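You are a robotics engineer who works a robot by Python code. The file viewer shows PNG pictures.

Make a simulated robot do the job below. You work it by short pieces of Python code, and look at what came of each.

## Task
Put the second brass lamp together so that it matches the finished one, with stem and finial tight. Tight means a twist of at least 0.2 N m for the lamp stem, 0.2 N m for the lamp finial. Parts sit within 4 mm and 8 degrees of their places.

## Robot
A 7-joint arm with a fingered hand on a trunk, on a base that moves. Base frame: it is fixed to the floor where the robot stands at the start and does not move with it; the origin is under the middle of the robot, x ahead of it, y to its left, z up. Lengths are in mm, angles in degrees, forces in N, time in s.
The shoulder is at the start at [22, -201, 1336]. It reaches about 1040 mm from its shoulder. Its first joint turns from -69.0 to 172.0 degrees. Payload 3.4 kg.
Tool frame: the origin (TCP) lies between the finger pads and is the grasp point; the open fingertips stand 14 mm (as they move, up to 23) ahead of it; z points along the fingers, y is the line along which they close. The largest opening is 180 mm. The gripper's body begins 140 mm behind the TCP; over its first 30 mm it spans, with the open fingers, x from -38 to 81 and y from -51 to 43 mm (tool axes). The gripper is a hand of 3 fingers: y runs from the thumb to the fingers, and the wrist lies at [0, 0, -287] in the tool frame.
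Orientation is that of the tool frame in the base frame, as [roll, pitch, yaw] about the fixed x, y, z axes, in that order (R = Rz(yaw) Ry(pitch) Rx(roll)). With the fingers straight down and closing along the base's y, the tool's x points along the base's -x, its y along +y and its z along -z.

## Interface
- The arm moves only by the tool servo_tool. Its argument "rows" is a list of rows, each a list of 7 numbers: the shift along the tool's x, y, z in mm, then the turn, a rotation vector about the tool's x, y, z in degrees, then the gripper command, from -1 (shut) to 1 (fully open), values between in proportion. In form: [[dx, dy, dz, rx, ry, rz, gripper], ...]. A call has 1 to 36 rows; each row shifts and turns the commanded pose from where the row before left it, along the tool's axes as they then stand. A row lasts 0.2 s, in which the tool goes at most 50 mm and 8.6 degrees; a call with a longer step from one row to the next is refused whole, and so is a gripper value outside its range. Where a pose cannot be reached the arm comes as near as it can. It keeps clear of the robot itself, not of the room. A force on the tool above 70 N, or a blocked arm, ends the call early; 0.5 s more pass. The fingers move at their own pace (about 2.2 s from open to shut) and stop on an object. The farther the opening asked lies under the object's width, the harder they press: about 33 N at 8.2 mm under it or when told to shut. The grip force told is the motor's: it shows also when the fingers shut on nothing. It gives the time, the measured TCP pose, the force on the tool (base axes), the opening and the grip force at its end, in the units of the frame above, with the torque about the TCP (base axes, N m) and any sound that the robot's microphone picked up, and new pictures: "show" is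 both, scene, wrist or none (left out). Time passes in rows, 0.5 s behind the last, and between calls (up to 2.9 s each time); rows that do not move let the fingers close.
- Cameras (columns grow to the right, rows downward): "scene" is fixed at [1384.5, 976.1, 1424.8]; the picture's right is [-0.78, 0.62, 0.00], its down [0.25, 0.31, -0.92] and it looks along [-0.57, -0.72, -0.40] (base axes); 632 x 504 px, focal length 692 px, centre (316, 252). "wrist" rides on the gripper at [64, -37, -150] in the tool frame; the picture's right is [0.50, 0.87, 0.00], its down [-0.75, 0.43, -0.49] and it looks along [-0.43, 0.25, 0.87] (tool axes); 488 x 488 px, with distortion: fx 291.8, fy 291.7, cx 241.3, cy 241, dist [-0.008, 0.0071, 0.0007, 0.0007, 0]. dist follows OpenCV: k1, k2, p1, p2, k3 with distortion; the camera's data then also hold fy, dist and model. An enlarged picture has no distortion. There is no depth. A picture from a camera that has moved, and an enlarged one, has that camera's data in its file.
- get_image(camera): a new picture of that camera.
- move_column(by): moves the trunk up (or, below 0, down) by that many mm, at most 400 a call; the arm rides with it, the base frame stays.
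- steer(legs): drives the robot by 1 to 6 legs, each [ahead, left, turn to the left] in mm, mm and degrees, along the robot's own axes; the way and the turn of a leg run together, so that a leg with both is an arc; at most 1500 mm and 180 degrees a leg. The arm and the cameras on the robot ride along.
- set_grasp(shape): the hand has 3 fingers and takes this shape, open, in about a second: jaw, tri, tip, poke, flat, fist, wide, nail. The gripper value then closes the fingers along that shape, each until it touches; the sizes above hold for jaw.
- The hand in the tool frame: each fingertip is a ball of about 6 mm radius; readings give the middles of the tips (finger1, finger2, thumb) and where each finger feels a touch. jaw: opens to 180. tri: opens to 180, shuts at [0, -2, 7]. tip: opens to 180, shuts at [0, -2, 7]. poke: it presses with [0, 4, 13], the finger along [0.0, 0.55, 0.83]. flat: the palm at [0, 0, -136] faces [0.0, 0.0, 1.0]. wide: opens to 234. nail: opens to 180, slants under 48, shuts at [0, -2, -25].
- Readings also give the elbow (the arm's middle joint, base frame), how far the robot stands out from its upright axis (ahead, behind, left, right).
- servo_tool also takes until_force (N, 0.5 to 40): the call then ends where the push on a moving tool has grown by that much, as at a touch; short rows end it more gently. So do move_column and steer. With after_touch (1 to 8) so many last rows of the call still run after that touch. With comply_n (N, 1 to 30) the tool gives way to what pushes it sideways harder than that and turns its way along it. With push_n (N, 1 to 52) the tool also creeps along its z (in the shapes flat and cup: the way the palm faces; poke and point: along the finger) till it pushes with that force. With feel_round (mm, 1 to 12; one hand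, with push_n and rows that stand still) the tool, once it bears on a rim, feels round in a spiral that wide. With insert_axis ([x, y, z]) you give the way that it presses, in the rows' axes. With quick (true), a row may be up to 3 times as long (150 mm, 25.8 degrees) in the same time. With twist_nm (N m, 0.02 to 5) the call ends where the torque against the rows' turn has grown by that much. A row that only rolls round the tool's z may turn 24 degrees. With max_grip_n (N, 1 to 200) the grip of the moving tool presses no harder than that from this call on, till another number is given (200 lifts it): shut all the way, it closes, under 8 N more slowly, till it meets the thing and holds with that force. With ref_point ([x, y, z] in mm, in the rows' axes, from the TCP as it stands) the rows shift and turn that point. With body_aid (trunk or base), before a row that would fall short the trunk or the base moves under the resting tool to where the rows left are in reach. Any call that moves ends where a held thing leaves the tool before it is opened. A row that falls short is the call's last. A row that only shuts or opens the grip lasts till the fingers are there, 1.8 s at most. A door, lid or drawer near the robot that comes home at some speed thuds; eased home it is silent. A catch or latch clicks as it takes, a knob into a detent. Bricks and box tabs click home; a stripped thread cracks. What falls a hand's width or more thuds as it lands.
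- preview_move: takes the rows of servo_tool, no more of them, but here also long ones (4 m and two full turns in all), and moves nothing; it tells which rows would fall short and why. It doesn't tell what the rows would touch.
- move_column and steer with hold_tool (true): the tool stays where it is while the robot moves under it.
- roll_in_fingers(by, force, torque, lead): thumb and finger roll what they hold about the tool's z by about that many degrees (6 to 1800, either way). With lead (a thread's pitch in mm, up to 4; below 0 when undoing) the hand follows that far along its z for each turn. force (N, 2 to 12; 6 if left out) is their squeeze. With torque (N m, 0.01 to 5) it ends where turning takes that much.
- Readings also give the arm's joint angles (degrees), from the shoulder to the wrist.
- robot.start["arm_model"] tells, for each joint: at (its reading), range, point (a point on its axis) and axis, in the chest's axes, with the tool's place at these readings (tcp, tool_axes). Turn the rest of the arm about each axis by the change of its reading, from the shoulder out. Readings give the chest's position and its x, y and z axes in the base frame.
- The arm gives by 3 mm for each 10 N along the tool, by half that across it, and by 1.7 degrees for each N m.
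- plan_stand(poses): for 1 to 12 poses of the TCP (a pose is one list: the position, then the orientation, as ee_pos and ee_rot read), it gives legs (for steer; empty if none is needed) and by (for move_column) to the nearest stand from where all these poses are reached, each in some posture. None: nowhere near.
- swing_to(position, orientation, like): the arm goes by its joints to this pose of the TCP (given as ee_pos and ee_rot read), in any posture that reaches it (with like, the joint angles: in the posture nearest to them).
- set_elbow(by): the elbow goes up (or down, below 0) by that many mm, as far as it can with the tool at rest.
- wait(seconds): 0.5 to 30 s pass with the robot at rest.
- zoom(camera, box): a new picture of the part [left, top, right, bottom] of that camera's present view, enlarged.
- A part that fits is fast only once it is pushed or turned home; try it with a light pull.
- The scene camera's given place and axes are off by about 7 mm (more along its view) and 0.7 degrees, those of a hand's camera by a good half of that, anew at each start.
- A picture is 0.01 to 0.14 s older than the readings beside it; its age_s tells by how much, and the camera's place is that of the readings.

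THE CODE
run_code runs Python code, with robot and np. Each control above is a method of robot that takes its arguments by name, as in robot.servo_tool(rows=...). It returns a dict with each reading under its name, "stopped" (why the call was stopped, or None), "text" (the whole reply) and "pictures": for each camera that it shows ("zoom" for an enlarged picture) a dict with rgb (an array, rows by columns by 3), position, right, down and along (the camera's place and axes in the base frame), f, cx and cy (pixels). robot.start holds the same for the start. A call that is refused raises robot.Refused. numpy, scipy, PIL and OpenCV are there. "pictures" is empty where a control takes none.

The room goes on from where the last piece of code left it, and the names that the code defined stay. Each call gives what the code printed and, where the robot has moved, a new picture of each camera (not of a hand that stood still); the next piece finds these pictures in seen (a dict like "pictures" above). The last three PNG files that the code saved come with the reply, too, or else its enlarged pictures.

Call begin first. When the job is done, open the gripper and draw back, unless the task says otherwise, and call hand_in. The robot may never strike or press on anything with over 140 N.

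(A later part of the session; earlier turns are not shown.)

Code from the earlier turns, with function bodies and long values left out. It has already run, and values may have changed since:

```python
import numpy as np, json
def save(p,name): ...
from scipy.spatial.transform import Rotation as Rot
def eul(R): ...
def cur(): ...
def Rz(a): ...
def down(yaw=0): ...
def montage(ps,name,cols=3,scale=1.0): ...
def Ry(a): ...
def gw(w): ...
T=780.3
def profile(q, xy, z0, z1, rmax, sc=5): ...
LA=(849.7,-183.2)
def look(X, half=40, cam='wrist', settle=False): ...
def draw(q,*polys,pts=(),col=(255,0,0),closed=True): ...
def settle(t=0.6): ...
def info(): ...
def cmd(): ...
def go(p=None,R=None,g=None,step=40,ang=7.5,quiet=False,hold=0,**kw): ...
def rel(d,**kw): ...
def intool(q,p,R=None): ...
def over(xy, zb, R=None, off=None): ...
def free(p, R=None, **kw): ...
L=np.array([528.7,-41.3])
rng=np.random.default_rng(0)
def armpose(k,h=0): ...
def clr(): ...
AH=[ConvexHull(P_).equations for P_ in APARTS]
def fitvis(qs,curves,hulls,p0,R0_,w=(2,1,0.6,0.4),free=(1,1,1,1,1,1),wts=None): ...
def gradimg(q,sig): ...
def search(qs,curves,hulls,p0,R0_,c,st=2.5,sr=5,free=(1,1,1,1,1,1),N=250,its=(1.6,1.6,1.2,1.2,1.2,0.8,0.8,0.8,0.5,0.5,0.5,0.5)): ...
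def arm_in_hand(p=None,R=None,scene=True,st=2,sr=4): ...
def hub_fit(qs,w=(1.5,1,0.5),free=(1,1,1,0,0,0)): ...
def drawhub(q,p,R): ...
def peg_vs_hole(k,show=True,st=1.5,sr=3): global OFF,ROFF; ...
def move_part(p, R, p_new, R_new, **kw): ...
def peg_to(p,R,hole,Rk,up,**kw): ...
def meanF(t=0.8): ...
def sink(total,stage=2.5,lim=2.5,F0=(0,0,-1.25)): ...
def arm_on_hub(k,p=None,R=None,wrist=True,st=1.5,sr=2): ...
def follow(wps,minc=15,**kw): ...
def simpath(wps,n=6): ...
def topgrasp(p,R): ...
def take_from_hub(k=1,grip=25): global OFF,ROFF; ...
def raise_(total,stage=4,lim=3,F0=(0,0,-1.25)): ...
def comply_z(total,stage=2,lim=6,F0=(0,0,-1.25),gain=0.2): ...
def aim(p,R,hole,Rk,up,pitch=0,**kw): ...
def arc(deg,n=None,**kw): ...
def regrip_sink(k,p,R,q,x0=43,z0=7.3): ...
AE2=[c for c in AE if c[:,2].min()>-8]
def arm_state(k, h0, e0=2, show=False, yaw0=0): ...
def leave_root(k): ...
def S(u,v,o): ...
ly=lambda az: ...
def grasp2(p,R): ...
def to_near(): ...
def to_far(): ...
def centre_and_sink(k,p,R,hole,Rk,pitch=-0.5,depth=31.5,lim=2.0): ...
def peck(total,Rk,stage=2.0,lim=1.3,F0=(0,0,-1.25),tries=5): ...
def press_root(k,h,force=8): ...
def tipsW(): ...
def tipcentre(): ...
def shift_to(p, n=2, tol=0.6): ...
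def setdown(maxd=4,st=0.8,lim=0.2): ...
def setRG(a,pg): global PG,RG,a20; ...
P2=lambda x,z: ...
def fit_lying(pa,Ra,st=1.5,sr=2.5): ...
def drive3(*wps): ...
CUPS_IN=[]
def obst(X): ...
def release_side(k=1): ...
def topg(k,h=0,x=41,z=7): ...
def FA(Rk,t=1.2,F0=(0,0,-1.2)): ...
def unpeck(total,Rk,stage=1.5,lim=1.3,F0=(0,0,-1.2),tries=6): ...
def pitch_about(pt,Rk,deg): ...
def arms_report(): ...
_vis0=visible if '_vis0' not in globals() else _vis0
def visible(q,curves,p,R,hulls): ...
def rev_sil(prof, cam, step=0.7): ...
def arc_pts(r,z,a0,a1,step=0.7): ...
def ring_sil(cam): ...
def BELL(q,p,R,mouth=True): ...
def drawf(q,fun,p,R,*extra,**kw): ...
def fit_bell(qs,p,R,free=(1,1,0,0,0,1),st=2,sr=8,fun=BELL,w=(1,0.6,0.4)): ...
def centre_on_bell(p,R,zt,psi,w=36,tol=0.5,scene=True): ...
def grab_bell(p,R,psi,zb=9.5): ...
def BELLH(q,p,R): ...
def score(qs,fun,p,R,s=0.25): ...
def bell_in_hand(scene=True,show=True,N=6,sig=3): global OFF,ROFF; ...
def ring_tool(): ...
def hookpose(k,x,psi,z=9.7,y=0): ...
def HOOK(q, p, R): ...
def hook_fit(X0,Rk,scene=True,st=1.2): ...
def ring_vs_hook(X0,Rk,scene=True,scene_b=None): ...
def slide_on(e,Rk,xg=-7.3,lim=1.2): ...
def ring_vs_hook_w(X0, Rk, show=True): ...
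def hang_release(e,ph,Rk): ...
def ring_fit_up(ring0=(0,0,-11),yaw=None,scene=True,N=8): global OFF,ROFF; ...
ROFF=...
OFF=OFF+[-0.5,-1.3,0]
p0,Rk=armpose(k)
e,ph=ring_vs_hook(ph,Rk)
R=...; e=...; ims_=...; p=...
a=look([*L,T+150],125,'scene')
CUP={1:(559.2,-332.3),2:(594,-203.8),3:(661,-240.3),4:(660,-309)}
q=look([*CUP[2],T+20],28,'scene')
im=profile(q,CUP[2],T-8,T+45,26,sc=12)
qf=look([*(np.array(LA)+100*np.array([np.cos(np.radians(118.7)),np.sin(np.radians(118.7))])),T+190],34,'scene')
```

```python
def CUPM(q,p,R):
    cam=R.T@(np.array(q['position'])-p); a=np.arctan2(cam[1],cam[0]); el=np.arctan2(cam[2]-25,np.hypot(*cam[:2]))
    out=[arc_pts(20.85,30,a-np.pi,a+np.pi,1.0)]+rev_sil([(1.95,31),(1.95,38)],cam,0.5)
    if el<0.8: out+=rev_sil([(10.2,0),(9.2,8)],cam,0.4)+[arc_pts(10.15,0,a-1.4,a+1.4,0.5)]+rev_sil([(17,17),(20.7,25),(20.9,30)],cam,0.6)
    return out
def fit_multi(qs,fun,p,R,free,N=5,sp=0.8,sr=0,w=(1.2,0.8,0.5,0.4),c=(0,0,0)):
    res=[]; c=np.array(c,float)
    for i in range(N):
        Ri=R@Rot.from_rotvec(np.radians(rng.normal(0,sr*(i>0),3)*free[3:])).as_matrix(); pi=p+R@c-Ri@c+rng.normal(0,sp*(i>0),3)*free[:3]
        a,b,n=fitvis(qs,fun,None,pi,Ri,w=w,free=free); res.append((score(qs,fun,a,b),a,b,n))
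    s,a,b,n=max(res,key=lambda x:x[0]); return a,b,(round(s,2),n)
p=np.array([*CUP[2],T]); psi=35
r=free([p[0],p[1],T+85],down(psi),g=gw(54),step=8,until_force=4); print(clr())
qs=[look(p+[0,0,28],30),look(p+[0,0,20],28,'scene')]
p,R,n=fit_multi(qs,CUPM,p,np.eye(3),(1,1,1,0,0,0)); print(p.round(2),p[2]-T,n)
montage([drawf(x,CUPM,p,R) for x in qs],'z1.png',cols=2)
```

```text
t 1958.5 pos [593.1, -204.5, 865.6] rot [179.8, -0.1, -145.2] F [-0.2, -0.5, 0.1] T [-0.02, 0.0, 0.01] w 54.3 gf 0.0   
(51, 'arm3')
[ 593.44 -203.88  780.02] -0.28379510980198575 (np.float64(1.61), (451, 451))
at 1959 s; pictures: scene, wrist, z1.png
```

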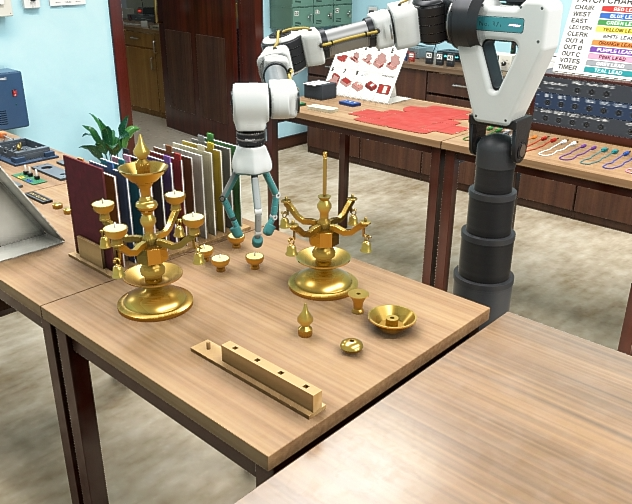

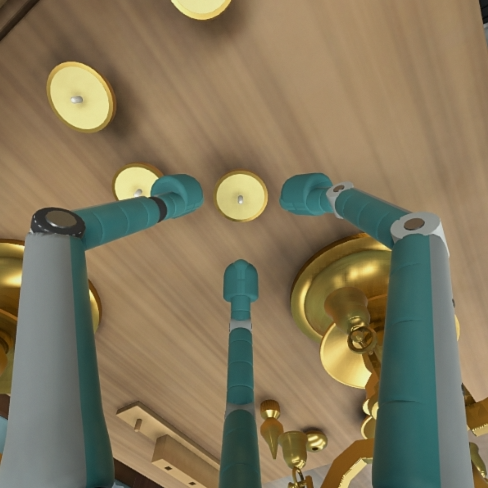

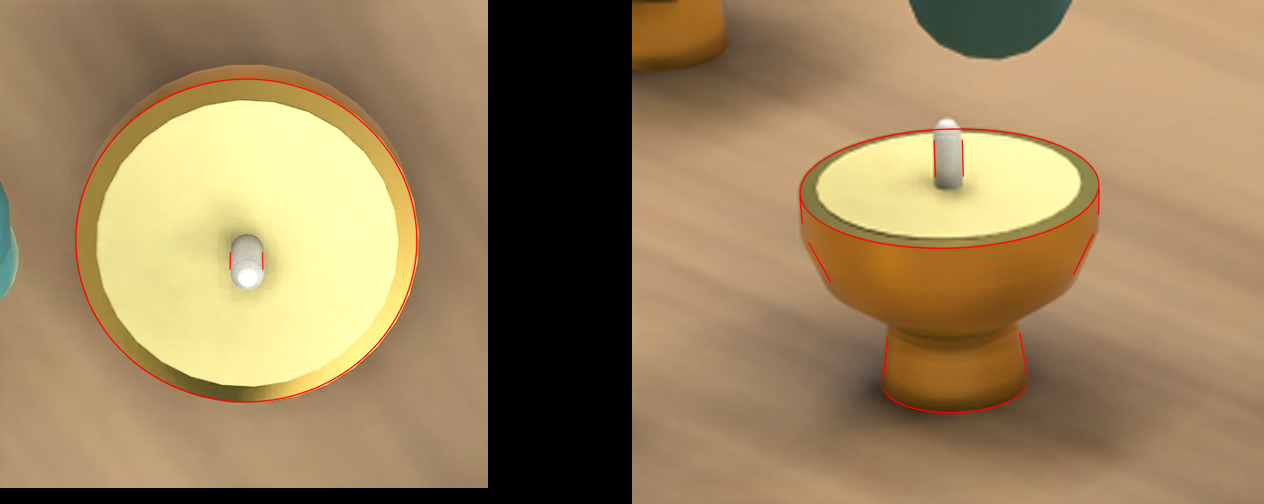

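```python
def CUPM(q,p,R):
    cam=R.T@(np.array(q['position'])-p); a=np.arctan2(cam[1],cam[0]); el=np.arctan2(cam[2]-25,np.hypot(*cam[:2]))
    out=[arc_pts(18.35,30.4,a-np.pi,a+np.pi,1.0)]+rev_sil([(1.95,31),(1.95,38)],cam,0.5)
    if el<0.8: out+=rev_sil([(10.2,0),(9.2,8)],cam,0.3)+[arc_pts(10.15,0,a-1.4,a+1.4,0.4),arc_pts(20.85,30,a-np.pi,a+np.pi,1.5)]
    return out
def grab_cup(p,psi,zb=25.5,N=10):
    for zt in (T+55,T+zb+7):
        q=look(p+[0,0,28],30); p,R,n=fit_multi([q],CUPM,p,np.eye(3),(1,1,0,0,0,0),N=3); e=p-q['tool'][0]; print('off',e.round(2),n)
        rel([0.85*e[0],0.85*e[1],0],alpha=0,quiet=True); r=rel([0,0,zt-cur()[0][2]],step=3,until_force=3.2,alpha=0,hold=2,quiet=True); settle()
        if r['stopped']: return False
    q=look(p+[0,0,28],30); p,R,n=fit_multi([q],CUPM,p,np.eye(3),(1,1,0,0,0,0),N=3); e=p-q['tool'][0]; print('off',e.round(2),n)
    rel([0.8*e[0],0.8*e[1],0.5*(T+zb+7-cur()[0][2])],alpha=0,quiet=True,hold=1)
    for w in (47,33):
        r=go(g=gw(w),hold=3,alpha=0,quiet=True,max_grip_n=N); print(w,r['width'],r['grasp_force'],r['fingertips'],r.get('touch'))
    global OFF,ROFF
    pt,Rt=cur(); OFF,ROFF=Rt.T@(np.array([pt[0],pt[1],T])-pt),Rt.T
    return True
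def cup_in_hand(scene=True,show=True,sp=0.8):
    global OFF,ROFF
    pt,Rt=cur(); p,R=pt+Rt@OFF,Rt@ROFF
    qs=[look(p+[0,0,28],30)]+([look(p+[0,0,18],28,'scene')] if scene else [])
    p,R,n=fit_multi(qs,CUPM,p,R,(1,1,1,1,1,0) if scene else (1,1,0,0,0,0),sp=sp,sr=1.5,c=(0,0,26)); OFF,ROFF=intool(qs[0],p,R)
    print('foot in tool',OFF.round(2),'axis',R[:,2].round(3),n)
    if show: montage([drawf(x,CUPM,p,R) for x in qs],'z1.png',cols=2)
    return p,R,qs
if grab_cup(p,psi):
    r=rel([0,0,25],step=3,alpha=0,hold=4); print(r.get('mean force')); info()
    p,R,qs=cup_in_hand()
```

```text
off [  0.45   0.67 -85.66] (np.float64(0.85), (145, 145))
off [ -0.85   0.3  -55.05] (np.float64(0.7), (145, 145))
off [  0.79   0.7  -33.19] (np.float64(0.66), (145, 145))
47 47.8 0.0 [[26.0, 14.8, 7.3], [-26.2, 15.8, 6.7], [0.0, -29.8, 6.5]] None
33 40.5 10.0 [[21.1, 12.0, 6.6], [-20.8, 12.3, 7.5], [0.1, -24.6, 6.4]] [[17.7, 12.0, 7.0], [-17.8, 10.2, 7.2], [1.3, -20.3, 5.5]]
t 1971.3 pos [593.4, -202.9, 837.2] rot [179.8, -0.1, -145.2] F [-1.1, 0.1, -0.4] T [0.03, -0.01, 0.01] w 39.1 gf 10.0   
[-0.21, -0.05, -0.39]
tips [[21.0, 11.5, 6.7], [-20.9, 11.6, 6.3], [0.3, -25.1, 7.0]] touch [[18.1, 10.6, 7.3], [-17.1, 9.8, 6.9], [0.3, -20.9, 6.7]] w 39.1 gf 10.0 J [71.6, 44.0, -85.6, 90.0, 76.1, -81.1, -67.9] elbow [316.6, -437.2, 1190.6]
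foot in tool [ 0.48 -0.86 32.22] axis [-0.003  0.014  1.   ] (np.float64(1.2), (389, 392))
at 1971 s; pictures: scene, wrist, z1.png
```

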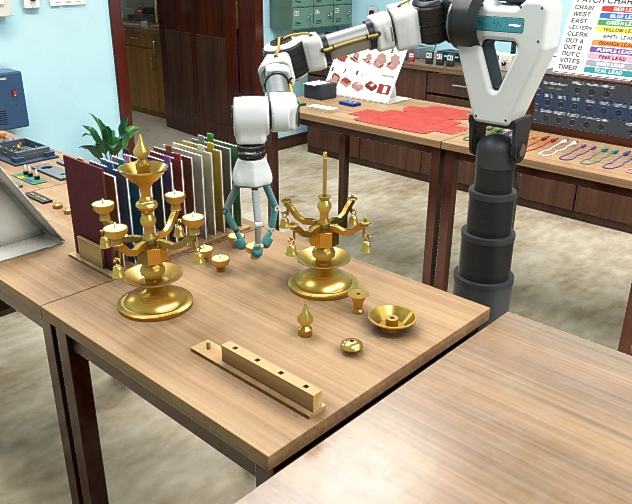

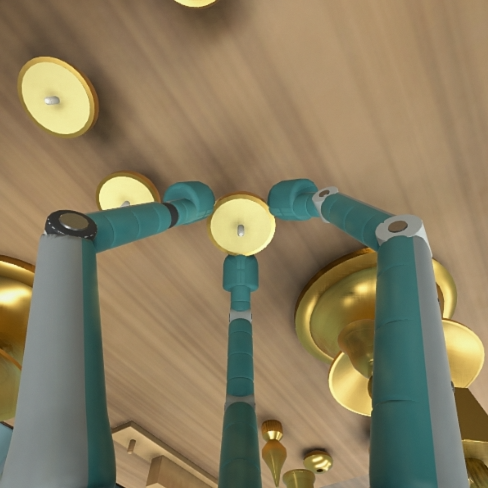

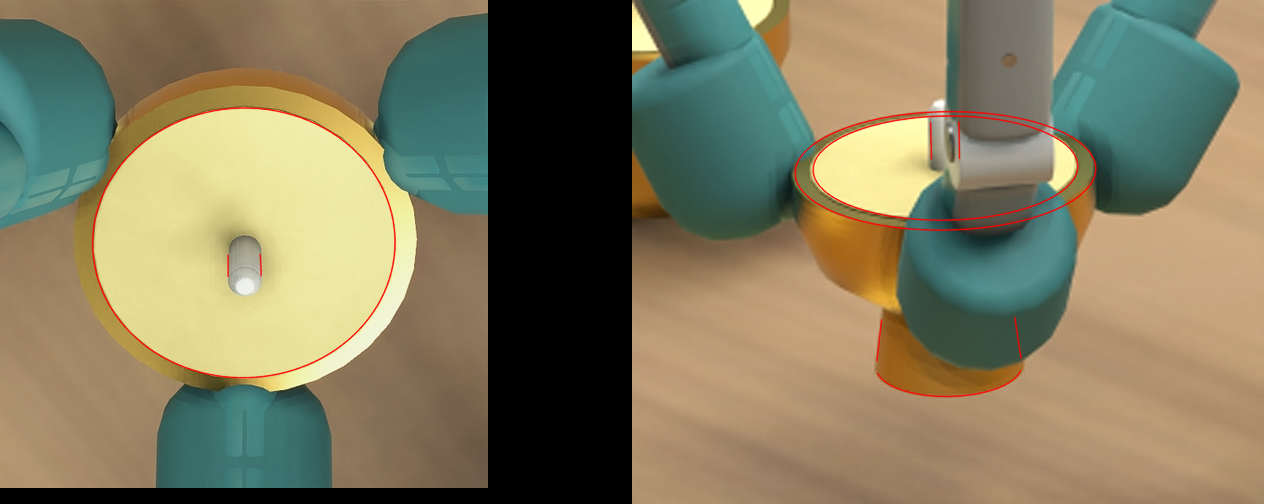

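```python
def hid_by_cup(q,W,pc):
    o=np.array(q['position']); h=np.zeros(len(W),bool)
    for z,r in ((30,22.5),(24,22),(17,19),(10,11),(5,11),(0,11.5)):
        t=(pc[2]+z-o[2])/(W[:,2]-o[2]); X=o+t[:,None]*(W-o); h|=(t<1)&(np.linalg.norm(X[:,:2]-pc[:2],axis=1)<r)
    return h
def seat_fit(k,pc,guess=None):
    p0,Rk=armpose(k); p,R=(p0+Rk@[0.5,0,0],Rk@Rz(1.8)@Ry(1)) if guess is None else guess
    def ARMV(q,p,R):
        cam=R.T@(np.array(q['position'])-p); cv=[c for c in _vis0(q,AE2,p,R,AH) if c[:,0].mean()>8]
        if 'tool' not in q: cv+=[c+[77.7,0,0] for c in rev_sil([(3,40.5),(3,46)],cam-[77.7,0,0],0.2)]
        out=[]
        for c in cv:
            v=~hid_by_cup(q,c@R.T+p,pc)
            if v.sum()>=3: out.append(c[v])
        return out
    qs=[look(p+R@[50,0,20],48),look(p+R@[68,0,32],30,'scene')]
    p,R,n=fit_multi(qs,ARMV,p,R,(1,1,1,0,0,1),N=7,sp=0.9,sr=1,c=(60,0,25)); return p,R,n,[drawf(x,ARMV,p,R) for x in qs]
def foot_vs_pin(k,guess=None,show=True):
    p,R,qs=cup_in_hand(show=False); pa,Ra,n,ims_=seat_fit(k,p,guess); seat=pa+Ra@[77.7,0,39.3]; top=pa+Ra@[77.7,0,48]
    e=p-top; print('foot-pintop',e.round(2),'arm yaw',round(eul(armpose(k)[1].T@Ra)[2],1),n)
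    if show: montage([drawf(x,CUPM,p,R) for x in qs]+ims_,'z1.png',cols=2,scale=0.8)
    return e,(pa,Ra)
k=3; p0,Rk=armpose(k); top=p0+Rk@[78.8,2.3,47.3]; psi=-38
ok=follow([([600,-225,900],down(35)),([600,-225,1030],down(0)),(over(top[:2],top[2]+35,down(psi)),down(psi))])
if ok:
    r=free(over(top[:2],top[2]+8,down(psi)),step=4,until_force=3.5)
    e,g_=foot_vs_pin(k)
```

```text
sim end [ 84.  44. -78. 103.  87. -99.  17.] ik err 0.0 worst (42, 'arm3')
t 1977.2 pos [552.9, -140.5, 1025.9] rot [-179.9, 0.1, 142.3] F [-0.1, -0.2, -1.2] T [0.02, -0.01, 0.0] w 39.1 gf 9.9   
[84.1, 43.1, -77.7, 103.7, 86.7, -98.9, 17.8] (94, 'lamp')
t 1979.8 pos [551.9, -139.1, 996.8] rot [-179.9, 0.1, 142.3] F [-0.1, -0.1, -0.9] T [0.03, -0.03, 0.01] w 39.1 gf 9.8   
foot in tool [ 0.24 -0.1  32.81] axis [0.002 0.004 1.   ] (np.float64(1.54), (423, 425))
foot-pintop [-0.33  1.29  6.09] arm yaw 1.2 (np.float64(1.59), (536, 565))
at 1980 s; pictures: scene, wrist, z1.png
```

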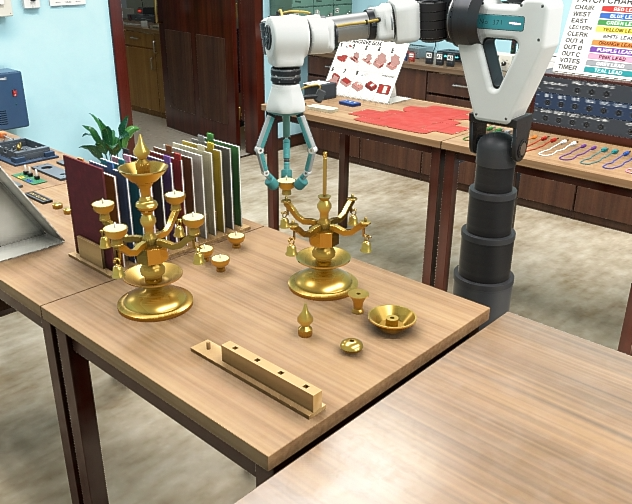

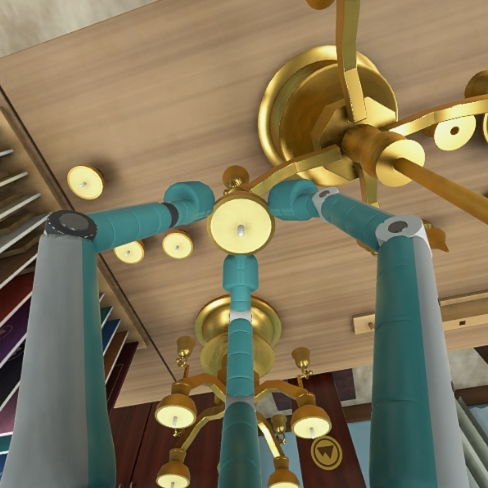

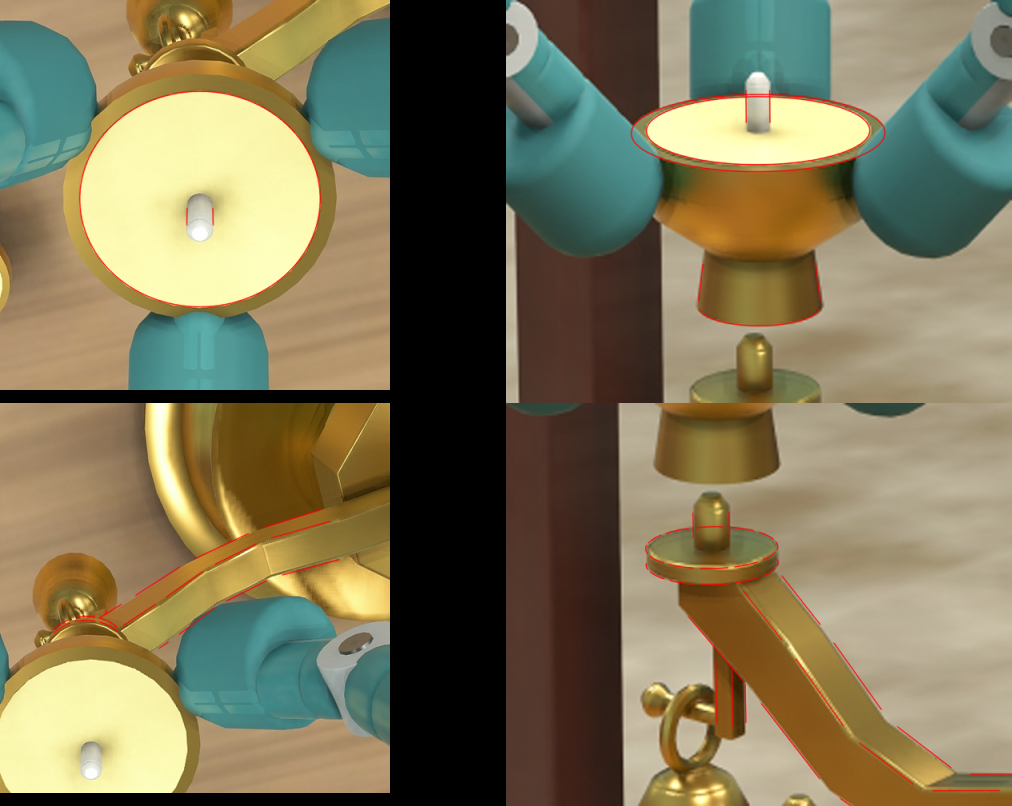

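```python
def lower_on_pin(e,F0=(0,0,-0.4),lim=1.0):
    total=e[2]+8.7+2.5; done=0
    while done<total-0.01:
        s_=min(1.5,total-done); r=rel([0,0,-s_],step=0.8,alpha=0,quiet=True,hold=4); done+=s_
        F=np.array(r['mean force'])-F0; print(round(done-e[2],1),F.round(1),end='; ')
        if F[2]>lim: break
        if np.linalg.norm(F[:2])>0.7: rel([*np.clip(F[:2]*0.35,-0.5,0.5),0],alpha=0,quiet=True,hold=1)
    print(); return done-e[2]
rel([-e[0]*0.9,-e[1]*0.9,3-e[2]],step=1.5,alpha=0,quiet=True,hold=2); settle()
e,g_=foot_vs_pin(k,g_)
if np.linalg.norm(e[:2])<1.2:
    rel([-e[0]*0.7,-e[1]*0.7,0],alpha=0,quiet=True,hold=1)
    d=lower_on_pin(e); print('depth',d)
    save(look(top+[0,0,5],30,'scene'),'z2.png')
```

```text
foot in tool [-0.96 -0.06 32.81] axis [-0.025  0.024  0.999] (np.float64(1.45), (391, 393))
foot-pintop [ 0.   -0.24  3.69] arm yaw 2.1 (np.float64(1.54), (537, 541))
-2.2 [ 0.2  0.1 -0.3]; -0.7 [-0.2  0.3 -0.1]; 0.8 [-0.2  0.  -0.2]; 2.3 [-0.2  0.4 -0.1]; 3.8 [ 0.1  0.2 -0.4]; 5.3 [-0.1  0.3  0. ]; 6.8 [-0.1  0.  -0.3]; 8.3 [ 0.1  0.1 -0.2]; 9.8 [ 0.  -0.5 -0.3]; 11.2 [ 0.1 -0.5  1.7]; 
depth 11.2
at 1995 s; pictures: scene, wrist, z1.png, z2.png
```

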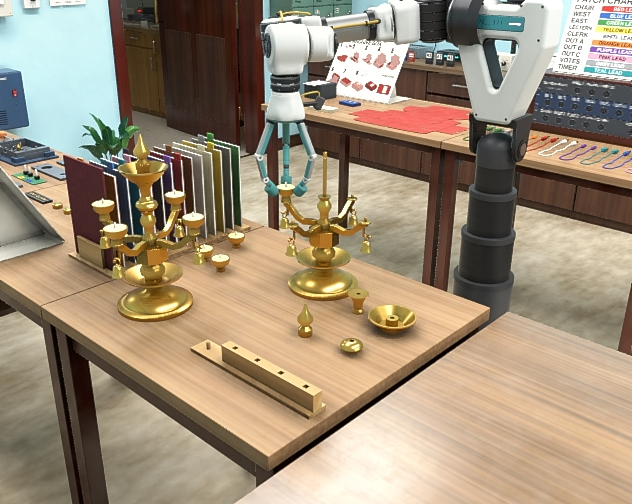

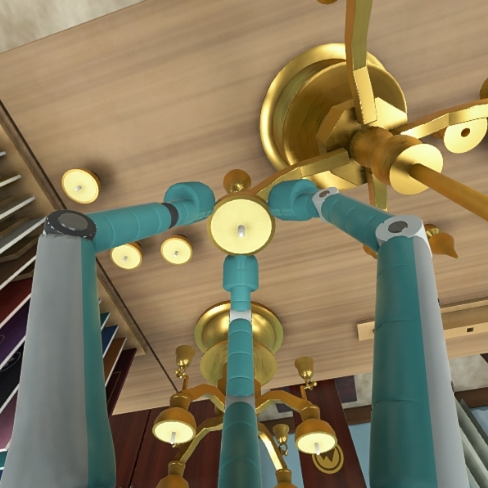

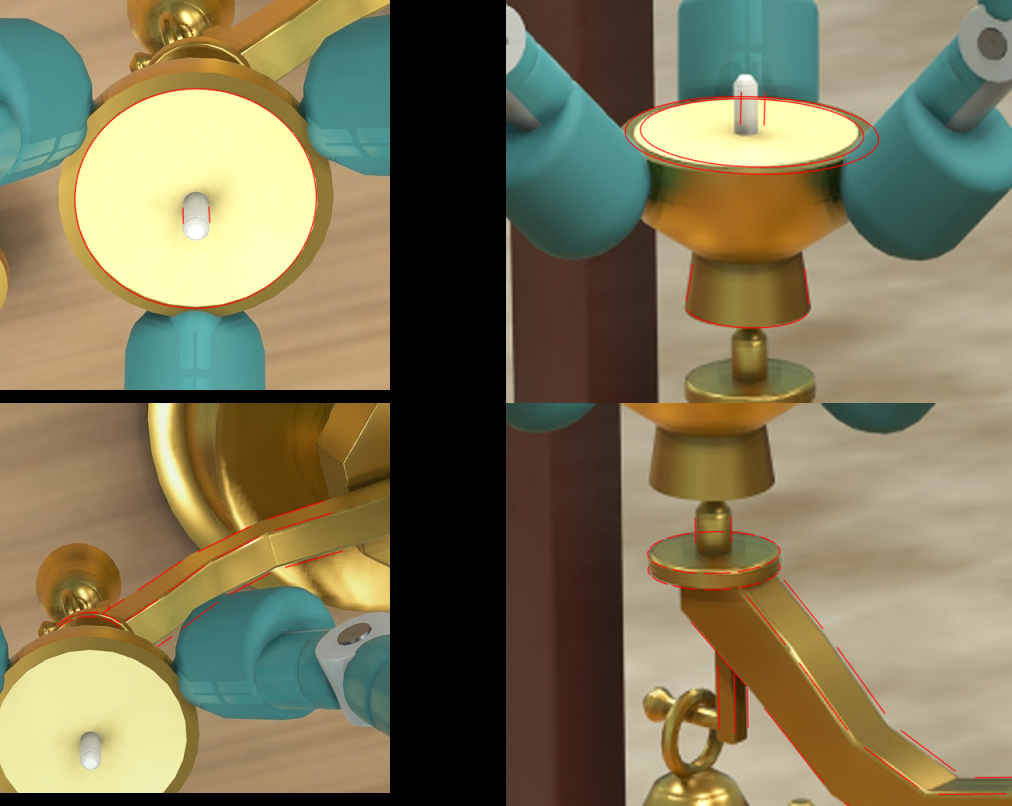

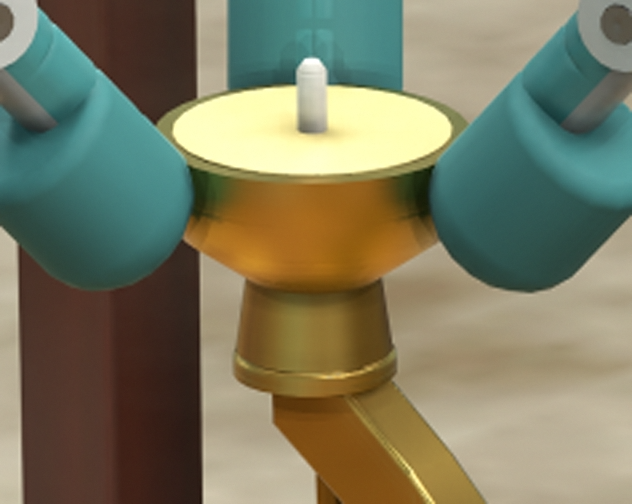

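```python
def cup_release(k,yaw):
    p0,Rk=armpose(k); r=rel([0,0,0.6],alpha=0,quiet=True,hold=3); dy=-np.radians(yaw-0.3)*77.7
    n=int(abs(dy)/0.8)+1
    for i in range(n):
        r=rel(Rk@[0,dy/n,0],alpha=0,quiet=True,hold=4); F=Rk.T@np.array(r['mean force']); print(F.round(1),end='; ')
        if abs(F[1])>1.2: rel(Rk@[0,-dy/n,0],alpha=0,quiet=True,hold=1); break
    r=rel([0,0,-0.5],alpha=0,quiet=True,hold=3); print(r['mean force'])
    for w in (42,47,56):
        r=go(g=gw(w),hold=3,alpha=0,quiet=True); print(w,r['width'],r['grasp_force'],r.get('touch'),r['mean force'])
    r=rel([0,0,45],step=3,until_force=3,alpha=0); settle()
    c=p0+Rk@[77.7,0,39.3]; qs=[look(c+[0,0,28],30),look(c+[0,0,8],45,'scene')]
    p,R,n=fit_multi(qs,CUPM,c+[0,0,-1],np.eye(3),(1,1,1,1,1,0),N=6,sp=1.2,sr=1,c=(0,0,26)); print('cup in arm frame',(Rk.T@(p-p0)).round(1),(Rk.T@R[:,2]).round(3),n)
    montage([drawf(x,CUPM,p,R) for x in qs],'z1.png',cols=2); CUPS_IN.append(k); return not r['stopped']
ok=cup_release(3,2.1)
```

```text
[0.5 0.1 1.2]; [-0.3  0.5  1.1]; [-0.5  0.8 -0.2]; [-0.8  0.5 -0.5]; [0.58, 0.69, 0.32]
42 42.6 0.0 [[17.8, 11.1, 7.0], [-19.0, 8.9, 6.7], [1.0, -20.8, 7.1]] [0.35, 0.04, 0.56]
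47 46.6 0.1 None [0.14, -0.17, -0.14]
56 55.1 0.1 None [0.01, -0.11, 0.13]
t 2009.0 pos [549.0, -140.5, 1026.7] rot [-179.9, 0.1, 142.3] F [0.2, -0.3, -0.2] T [0.01, 0.0, -0.01] w 55.1 gf 0.1   
cup in arm frame [79.2  0.8 38.7] [ 0.016 -0.005  1.   ] (np.float64(1.22), (493, 493))
at 2010 s; pictures: scene, wrist, z1.png
```

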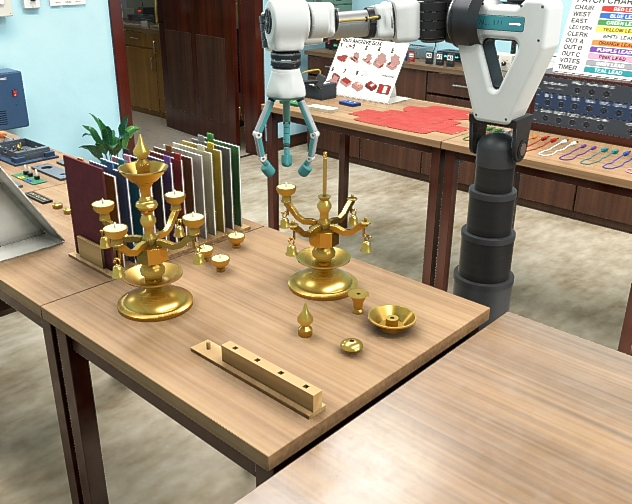

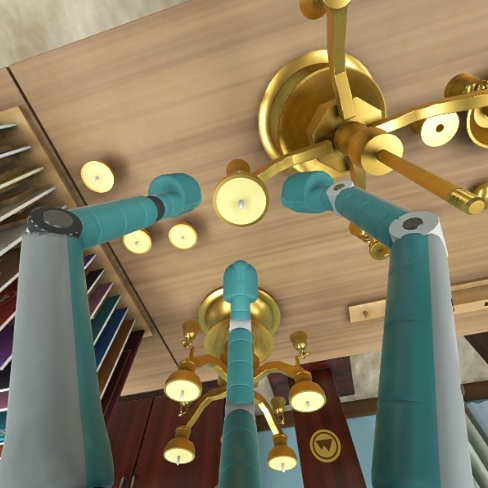

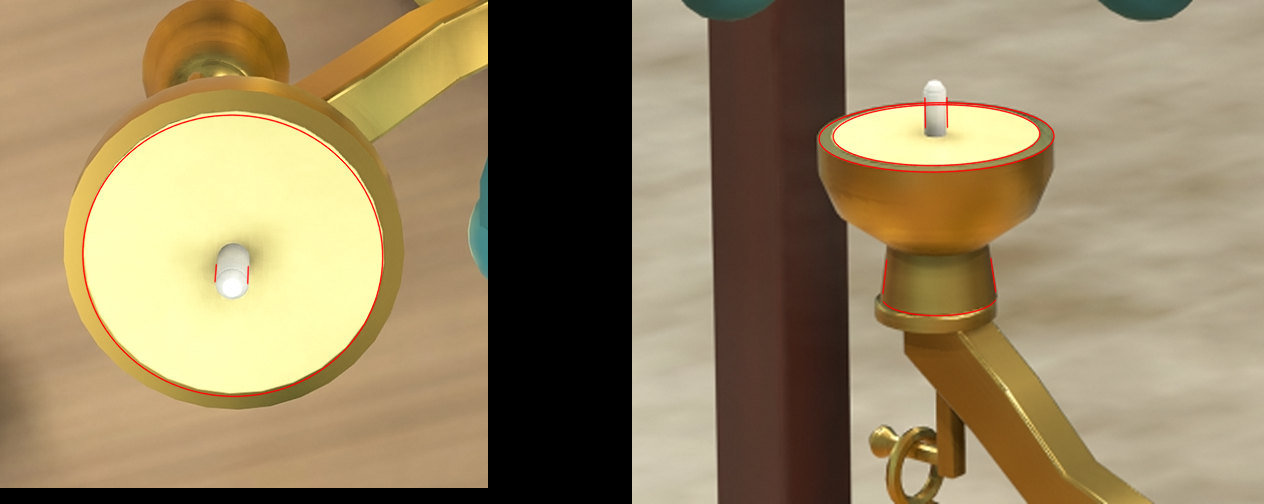

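```python
def fetch_cup(xy,psi,via):
    p=np.array([*xy,T]); go(g=gw(54),quiet=True,max_grip_n=200)
    w=simpath(via+[([*xy,1000],down(psi)),([*xy,T+32],down(psi))])
    if w[0]<5: return False
    if not follow(via+[([*xy,1030],down(psi))],minc=5): return False
    r=free([*xy,T+85],down(psi),step=8,until_force=4); print(clr())
    if r['stopped']: return False
    q=look(p+[0,0,28],34); p,R,n=fit_multi([q],CUPM,p,np.eye(3),(1,1,0,0,0,0),N=8,sp=2); print(p.round(1),n); save(drawf(q,CUPM,p,R),'z3.png')
    if n[1][0]<110: return False
    if not grab_cup(p,psi): return False
    r=rel([0,0,25],step=3,alpha=0,hold=4); print(r.get('mean force'))
    return r['grasp_force']>6 and not r['stopped']
def carry_cup(k,psi,via):
    p0,Rk=armpose(k); top=p0+Rk@[78.8,2.0,47.3]; pc=cmd()[0]
    r=go([pc[0],pc[1],1050],step=8,quiet=True,until_force=4)
    if r['stopped']: return None
    if not follow(via+[(over(top[:2],top[2]+50,down(psi)),down(psi))]): return None
    r=free(over(top[:2],top[2]+8,down(psi)),step=4,until_force=3.5)
    e,g_=foot_vs_pin(k)
    if np.linalg.norm(e[:2])>4: return None
    rel([-e[0]*0.9,-e[1]*0.9,3-e[2]],step=1.5,alpha=0,quiet=True,hold=2); settle()
    return foot_vs_pin(k,g_)
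ok=fetch_cup(CUP[3],-45,[([570,-170,1040],down(-38))])
if ok:
    res=carry_cup(0,82,[([640,-150,1050],down(20))])
```

```text
sim end [ 70.  37. -84.  68.  77. -78.  -4.] ik err 0.0 worst (22, 'fin')
sim end [ 86.  42. -78.  77.  85. -98.   0.] ik err 0.0 worst (103, 'lamp')
t 2013.8 pos [661.7, -240.9, 1030.9] rot [180.0, 0.0, 134.8] F [0.4, 1.0, 0.4] T [-0.02, -0.01, 0.03] w 54.0 gf 0.1   
[87.7, 41.5, -78.9, 78.0, 85.4, -98.2, 1.3] (117, 'fin')
t 2021.4 pos [660.1, -241.1, 866.8] rot [180.0, 0.0, 134.8] F [-0.1, -0.9, -0.8] T [0.04, 0.0, -0.02] w 54.0 gf 0.1   
(37, 'fin')
[ 661.1 -240.4  780.3] (np.float64(0.87), (145, 145))
off [  0.87  -0.1  -85.95] (np.float64(0.94), (145, 145))
off [  0.57  -1.45 -54.37] (np.float64(0.87), (145, 145))
off [ -0.76   0.29 -31.62] (np.float64(0.94), (145, 145))
47 46.4 0.1 [[27.0, 14.8, 8.2], [-27.2, 15.0, 7.6], [-0.6, -30.1, 7.8]] None
33 37.2 9.8 [[20.5, 13.3, 7.4], [-21.1, 11.5, 7.7], [0.4, -23.9, 7.8]] [[17.6, 10.7, 6.9], [-18.0, 9.8, 6.7], [0.3, -19.2, 6.8]]
t 2034.4 pos [661.7, -240.8, 838.3] rot [180.0, 0.0, 134.8] F [0.7, 0.1, -0.6] T [-0.02, 0.01, -0.02] w 37.2 gf 9.9   
[-0.26, -0.05, -0.69]
sim end [  89.   21.  -81.   75.   86.  -98. -109.] ik err 0.0 worst (110, 'lamp')
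t 2050.3 pos [627.0, -17.4, 1043.6] rot [179.9, -0.2, -97.6] F [-0.4, 0.2, -0.1] T [-0.04, 0.01, -0.02] w 38.9 gf 10.0   
[88.8, 20.6, -80.1, 74.9, 85.5, -98.5, -108.3] (114, 'lamp')
t 2053.5 pos [627.1, -20.2, 1001.1] rot [179.9, -0.2, -97.6] F [0.5, 0.4, -0.5] T [0.04, -0.01, -0.01] w 38.9 gf 9.6   
foot in tool [-0.16  0.2  32.13] axis [ 0.01  -0.008  1.   ] (np.float64(0.9), (417, 418))
foot-pintop [-0.26 -0.63 11.11] arm yaw 1.4 (np.float64(1.35), (456, 463))
foot in tool [-3.000e-02 -9.000e-02  3.192e+01] axis [0.008 0.006 1.   ] (np.float64(0.91), (422, 424))
foot-pintop [-0.38  0.06  1.6 ] arm yaw 1.4 (np.float64(1.28), (454, 454))
at 2056 s; pictures: scene, wrist, z3.png, z1.png
```

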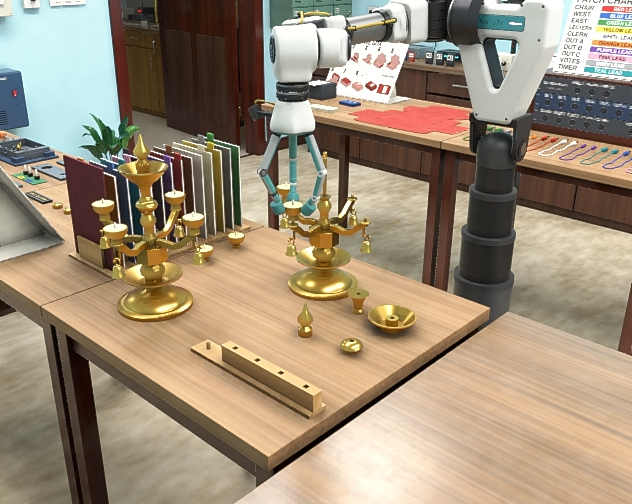

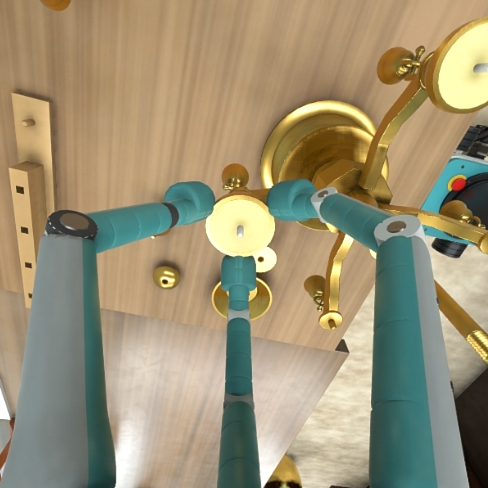

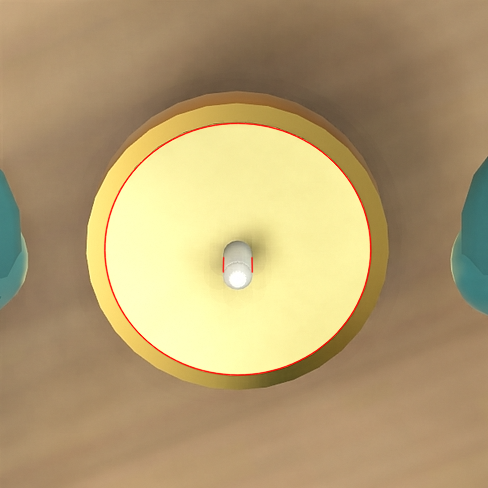

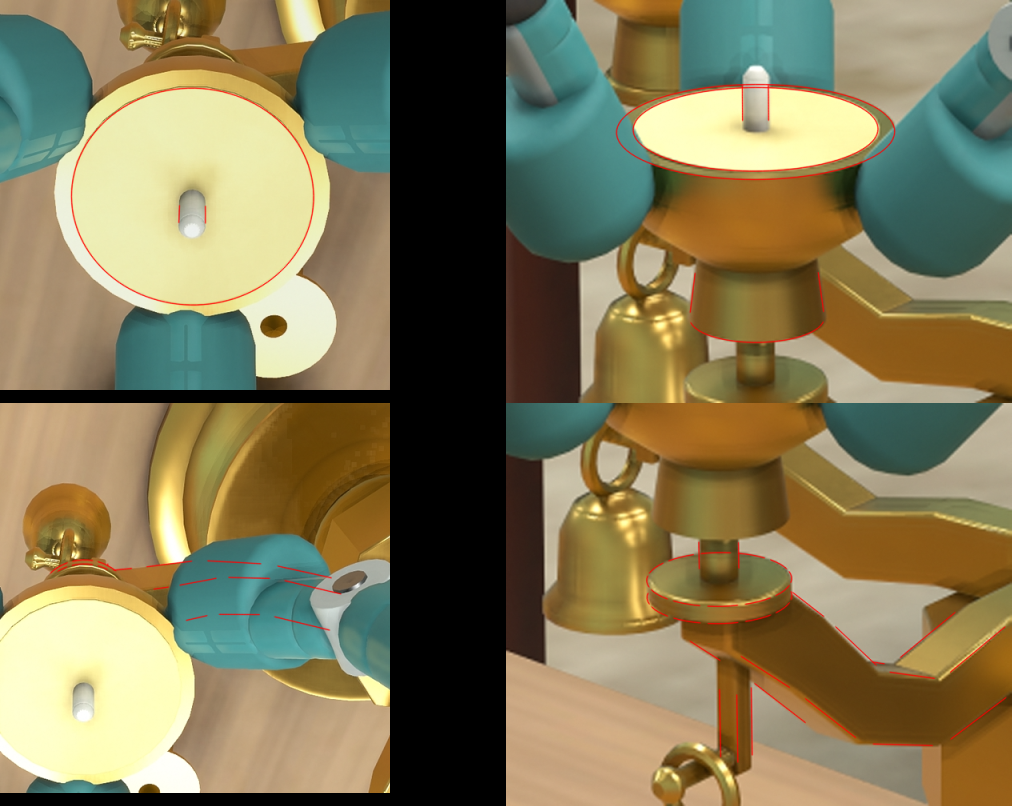

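```python
def finish_cup(k,res):
    e,g_=res; yaw=eul(armpose(k)[1].T@g_[1])[2]
    if np.linalg.norm(e[:2])>1.2: print('off'); return False
    rel([-e[0]*0.7,-e[1]*0.7,0],alpha=0,quiet=True,hold=1)
    d=lower_on_pin(e,F0=(0,0,-0.5)); print('depth',d)
    save(look(g_[0]+g_[1]@[77.7,0,50],30,'scene'),'z2.png')
    if d<8: return False
    return cup_release(k,yaw)
ok=finish_cup(0,res)
```

```text
-0.1 [-0.   0.2  0. ]; 1.4 [ 0. -0.  0.]; 2.9 [ 0.3  0.4 -0.1]; 4.4 [ 0.3  0.1 -0.1]; 5.9 [-0.2  0.  -0.1]; 7.4 [-0.1  0.   0. ]; 8.9 [0.1 0.4 0. ]; 10.4 [ 0.6 -0.2  1.2]; 
depth 10.404204398458887
[-0.3 -0.   1. ]; [0.3 0.5 1.2]; [-0.15, 0.79, 1.02]
42 41.4 0.2 [None, [-18.2, 8.5, 6.5], None] [-0.1, 0.02, 0.53]
47 46.8 0.1 None [0.08, 0.01, -0.05]
56 56.2 0.1 None [-0.05, 0.19, -0.2]
t 2077.7 pos [627.6, -19.2, 1027.6] rot [179.9, -0.2, -97.6] F [-0.5, 0.3, -0.1] T [-0.01, 0.03, 0.06] w 56.2 gf 0.0   
cup in arm frame [77.3  0.5 38.2] [ 0.019 -0.005  1.   ] (np.float64(0.94), (398, 398))
at 2078 s; pictures: scene, wrist, z2.png, z1.png
```

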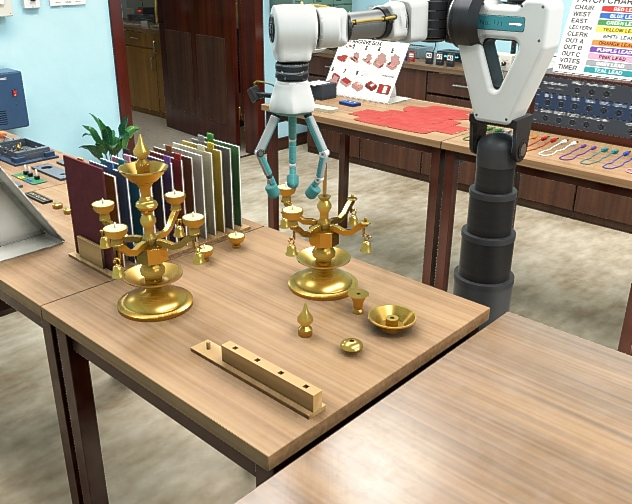

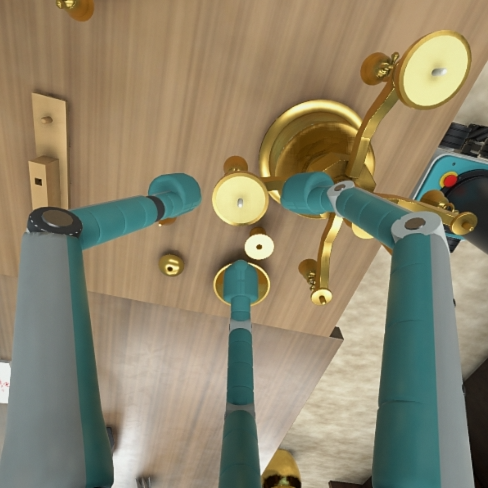

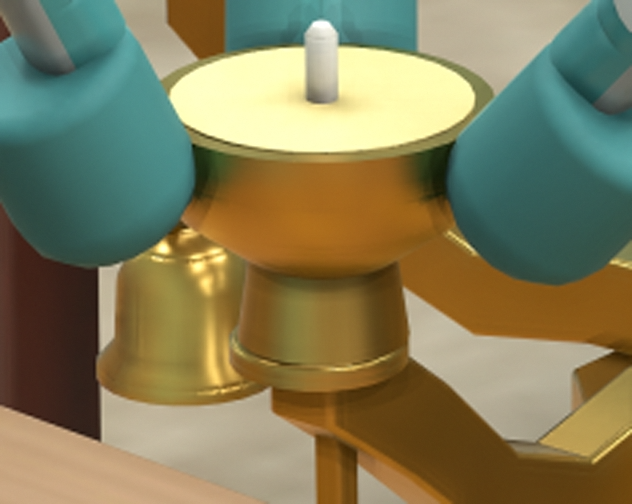

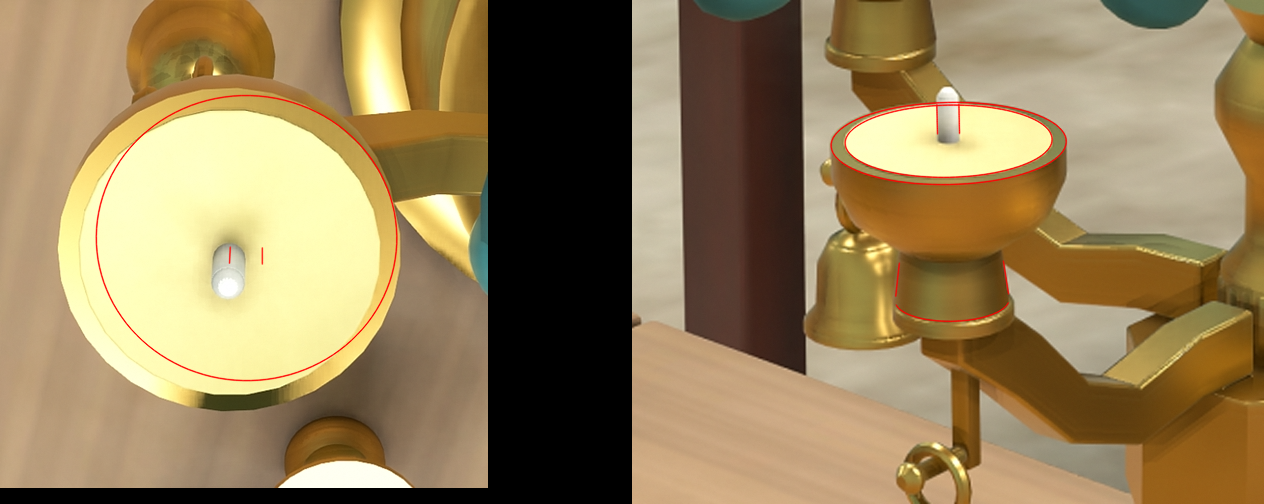

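```python
ok=follow([([640,-30,1060],down(70)),([640,-180,1060],down(0)),([580,-290,1060],down(-52))])
q=look([590,-370,900],150); qs=look([600,-400,900],170,'scene')
c=np.array([690,-490,900]); E=Rz(8); cor=lambda sx,sy,z: np.array([*(c+E@[sx*205,sy*104,0])[:2],z])
polys=[np.array([cor(-1,1,z),cor(1,1,z),cor(1,-1,z),cor(-1,-1,z)]) for z in (T,1030)]
def dens(P_): return np.vstack([np.linspace(a,b,30) for a,b in zip(P_,np.roll(P_,-1,0))])
front=[np.linspace(cor(-1,1,z),cor(0.3,1,z),30) for z in (T,1000)]
montage([draw(q,*front,closed=False),draw(qs,*polys)],'z1.png',cols=2,scale=1.3)
```

```text
sim end [  85.   56.  -74.   98.   89. -101.   13.] ik err 0.1 worst (103, 'lamp')
t 2085.7 pos [579.2, -289.7, 1061.3] rot [179.9, 0.1, 128.0] F [0.7, -0.2, 0.7] T [0.0, -0.01, 0.03] w 56.2 gf 0.0   
[86.3, 56.0, -74.1, 99.4, 88.9, -102.3, 15.3] (186, 'books')
at 2086 s; pictures: scene, wrist, z1.png
```

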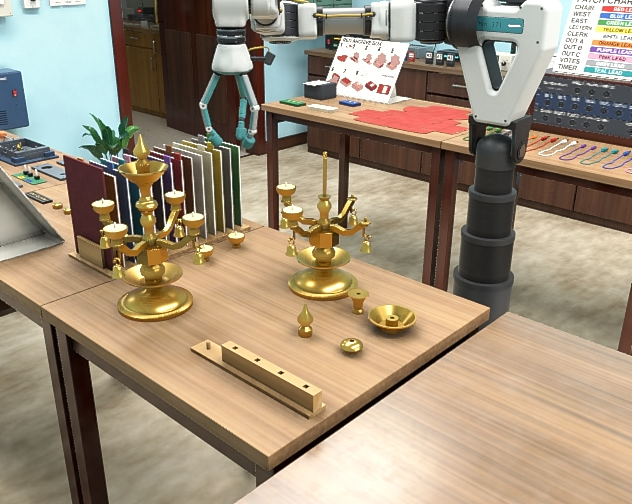

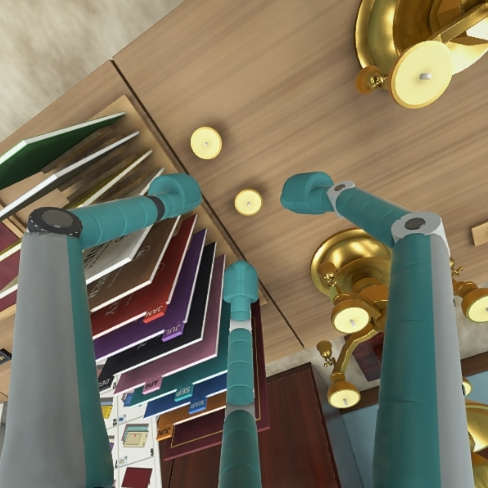

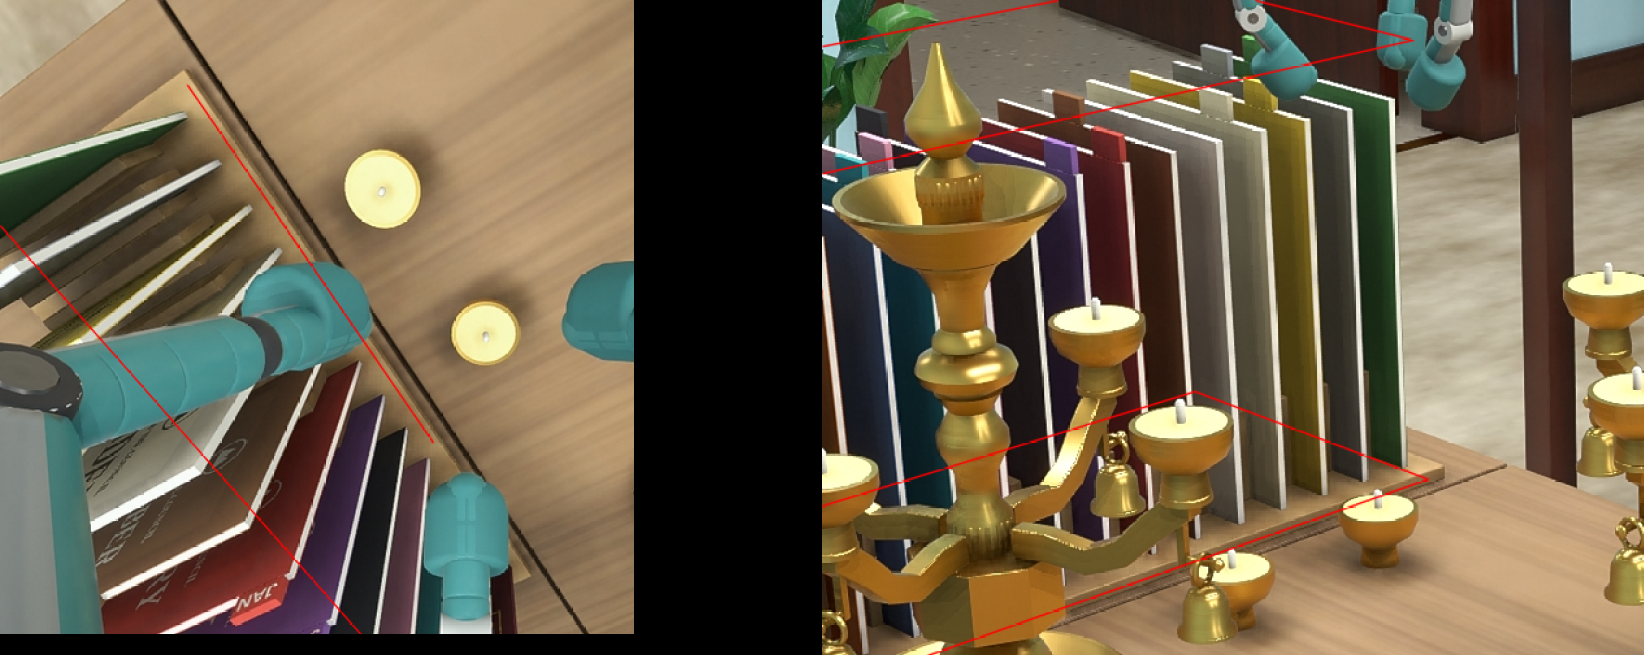

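```python
ok=fetch_cup(CUP[1],-52,[])
if ok:
    res=carry_cup(2,-38,[([470,-220,1050],down(-45)),([420,-110,1050],down(-38))])
```

```text
sim end [ 65.  59. -83.  95.  75. -76.   9.] ik err 0.0 worst (18, 'books')
sim end [ 83.  63. -75. 102.  88. -98.  11.] ik err 0.0 worst (134, 'books')
t 2088.1 pos [559.1, -332.3, 1031.2] rot [179.9, 0.1, 128.0] F [-0.2, 0.0, -0.6] T [-0.01, 0.02, 0.0] w 53.0 gf 0.0   
[82.7, 62.5, -74.2, 103.7, 87.8, -99.2, 12.8] (142, 'books')
t 2095.7 pos [559.0, -330.2, 867.0] rot [179.9, 0.1, 128.0] F [-0.3, 0.4, 0.3] T [0.01, 0.02, 0.02] w 53.0 gf 0.0   
(30, 'books')
[ 559.2 -331.9  780.3] (np.float64(0.64), (145, 145))
off [  0.22  -1.32 -86.4 ] (np.float64(0.67), (145, 145))
off [  0.2    0.53 -53.29] (np.float64(0.73), (145, 145))
off [  0.09   0.3  -34.64] (np.float64(0.82), (145, 145))
47 45.8 0.1 [[24.7, 15.2, 7.4], [-26.2, 15.4, 8.3], [0.3, -30.3, 7.6]] None
33 37.3 9.9 [[21.9, 12.0, 8.0], [-20.5, 11.9, 6.5], [-0.2, -23.2, 7.0]] [[19.0, 9.8, 7.0], [-16.9, 11.8, 6.7], [0.0, -19.1, 7.1]]
t 2108.5 pos [559.0, -331.7, 838.6] rot [-180.0, 0.0, 128.0] F [-0.6, 0.4, 0.5] T [-0.02, -0.02, -0.01] w 37.4 gf 10.4   
[-0.25, 0.02, -0.69]
sim end [  84.   41.  -76.  123.   91. -101.   40.] ik err 0.0 worst (111, 'lamp')
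t 2124.1 pos [429.9, -63.9, 1040.6] rot [179.9, 0.0, 142.0] F [0.1, -0.1, -0.2] T [0.03, 0.02, -0.01] w 38.4 gf 10.0   
[85.4, 39.9, -76.4, 123.0, 91.6, -100.9, 41.0] (112, 'lamp')
t 2127.3 pos [430.4, -64.2, 1000.8] rot [179.9, 0.0, 142.0] F [0.9, 0.0, -0.5] T [0.0, -0.03, -0.01] w 37.2 gf 9.9   
foot in tool [ 0.58  0.88 33.21] axis [-0.011 -0.019  1.   ] (np.float64(1.37), (417, 417))
foot-pintop [-0.14  1.68  8.84] arm yaw 2.1 (np.float64(1.68), (376, 376))
foot in tool [ 0.83  0.33 32.53] axis [ 0.004 -0.006  1.   ] (np.float64(1.41), (421, 421))
foot-pintop [ 0.12 -0.12  2.28] arm yaw 1.9 (np.float64(1.56), (352, 357))
at 2129 s; pictures: scene, wrist, z3.png, z1.png
```

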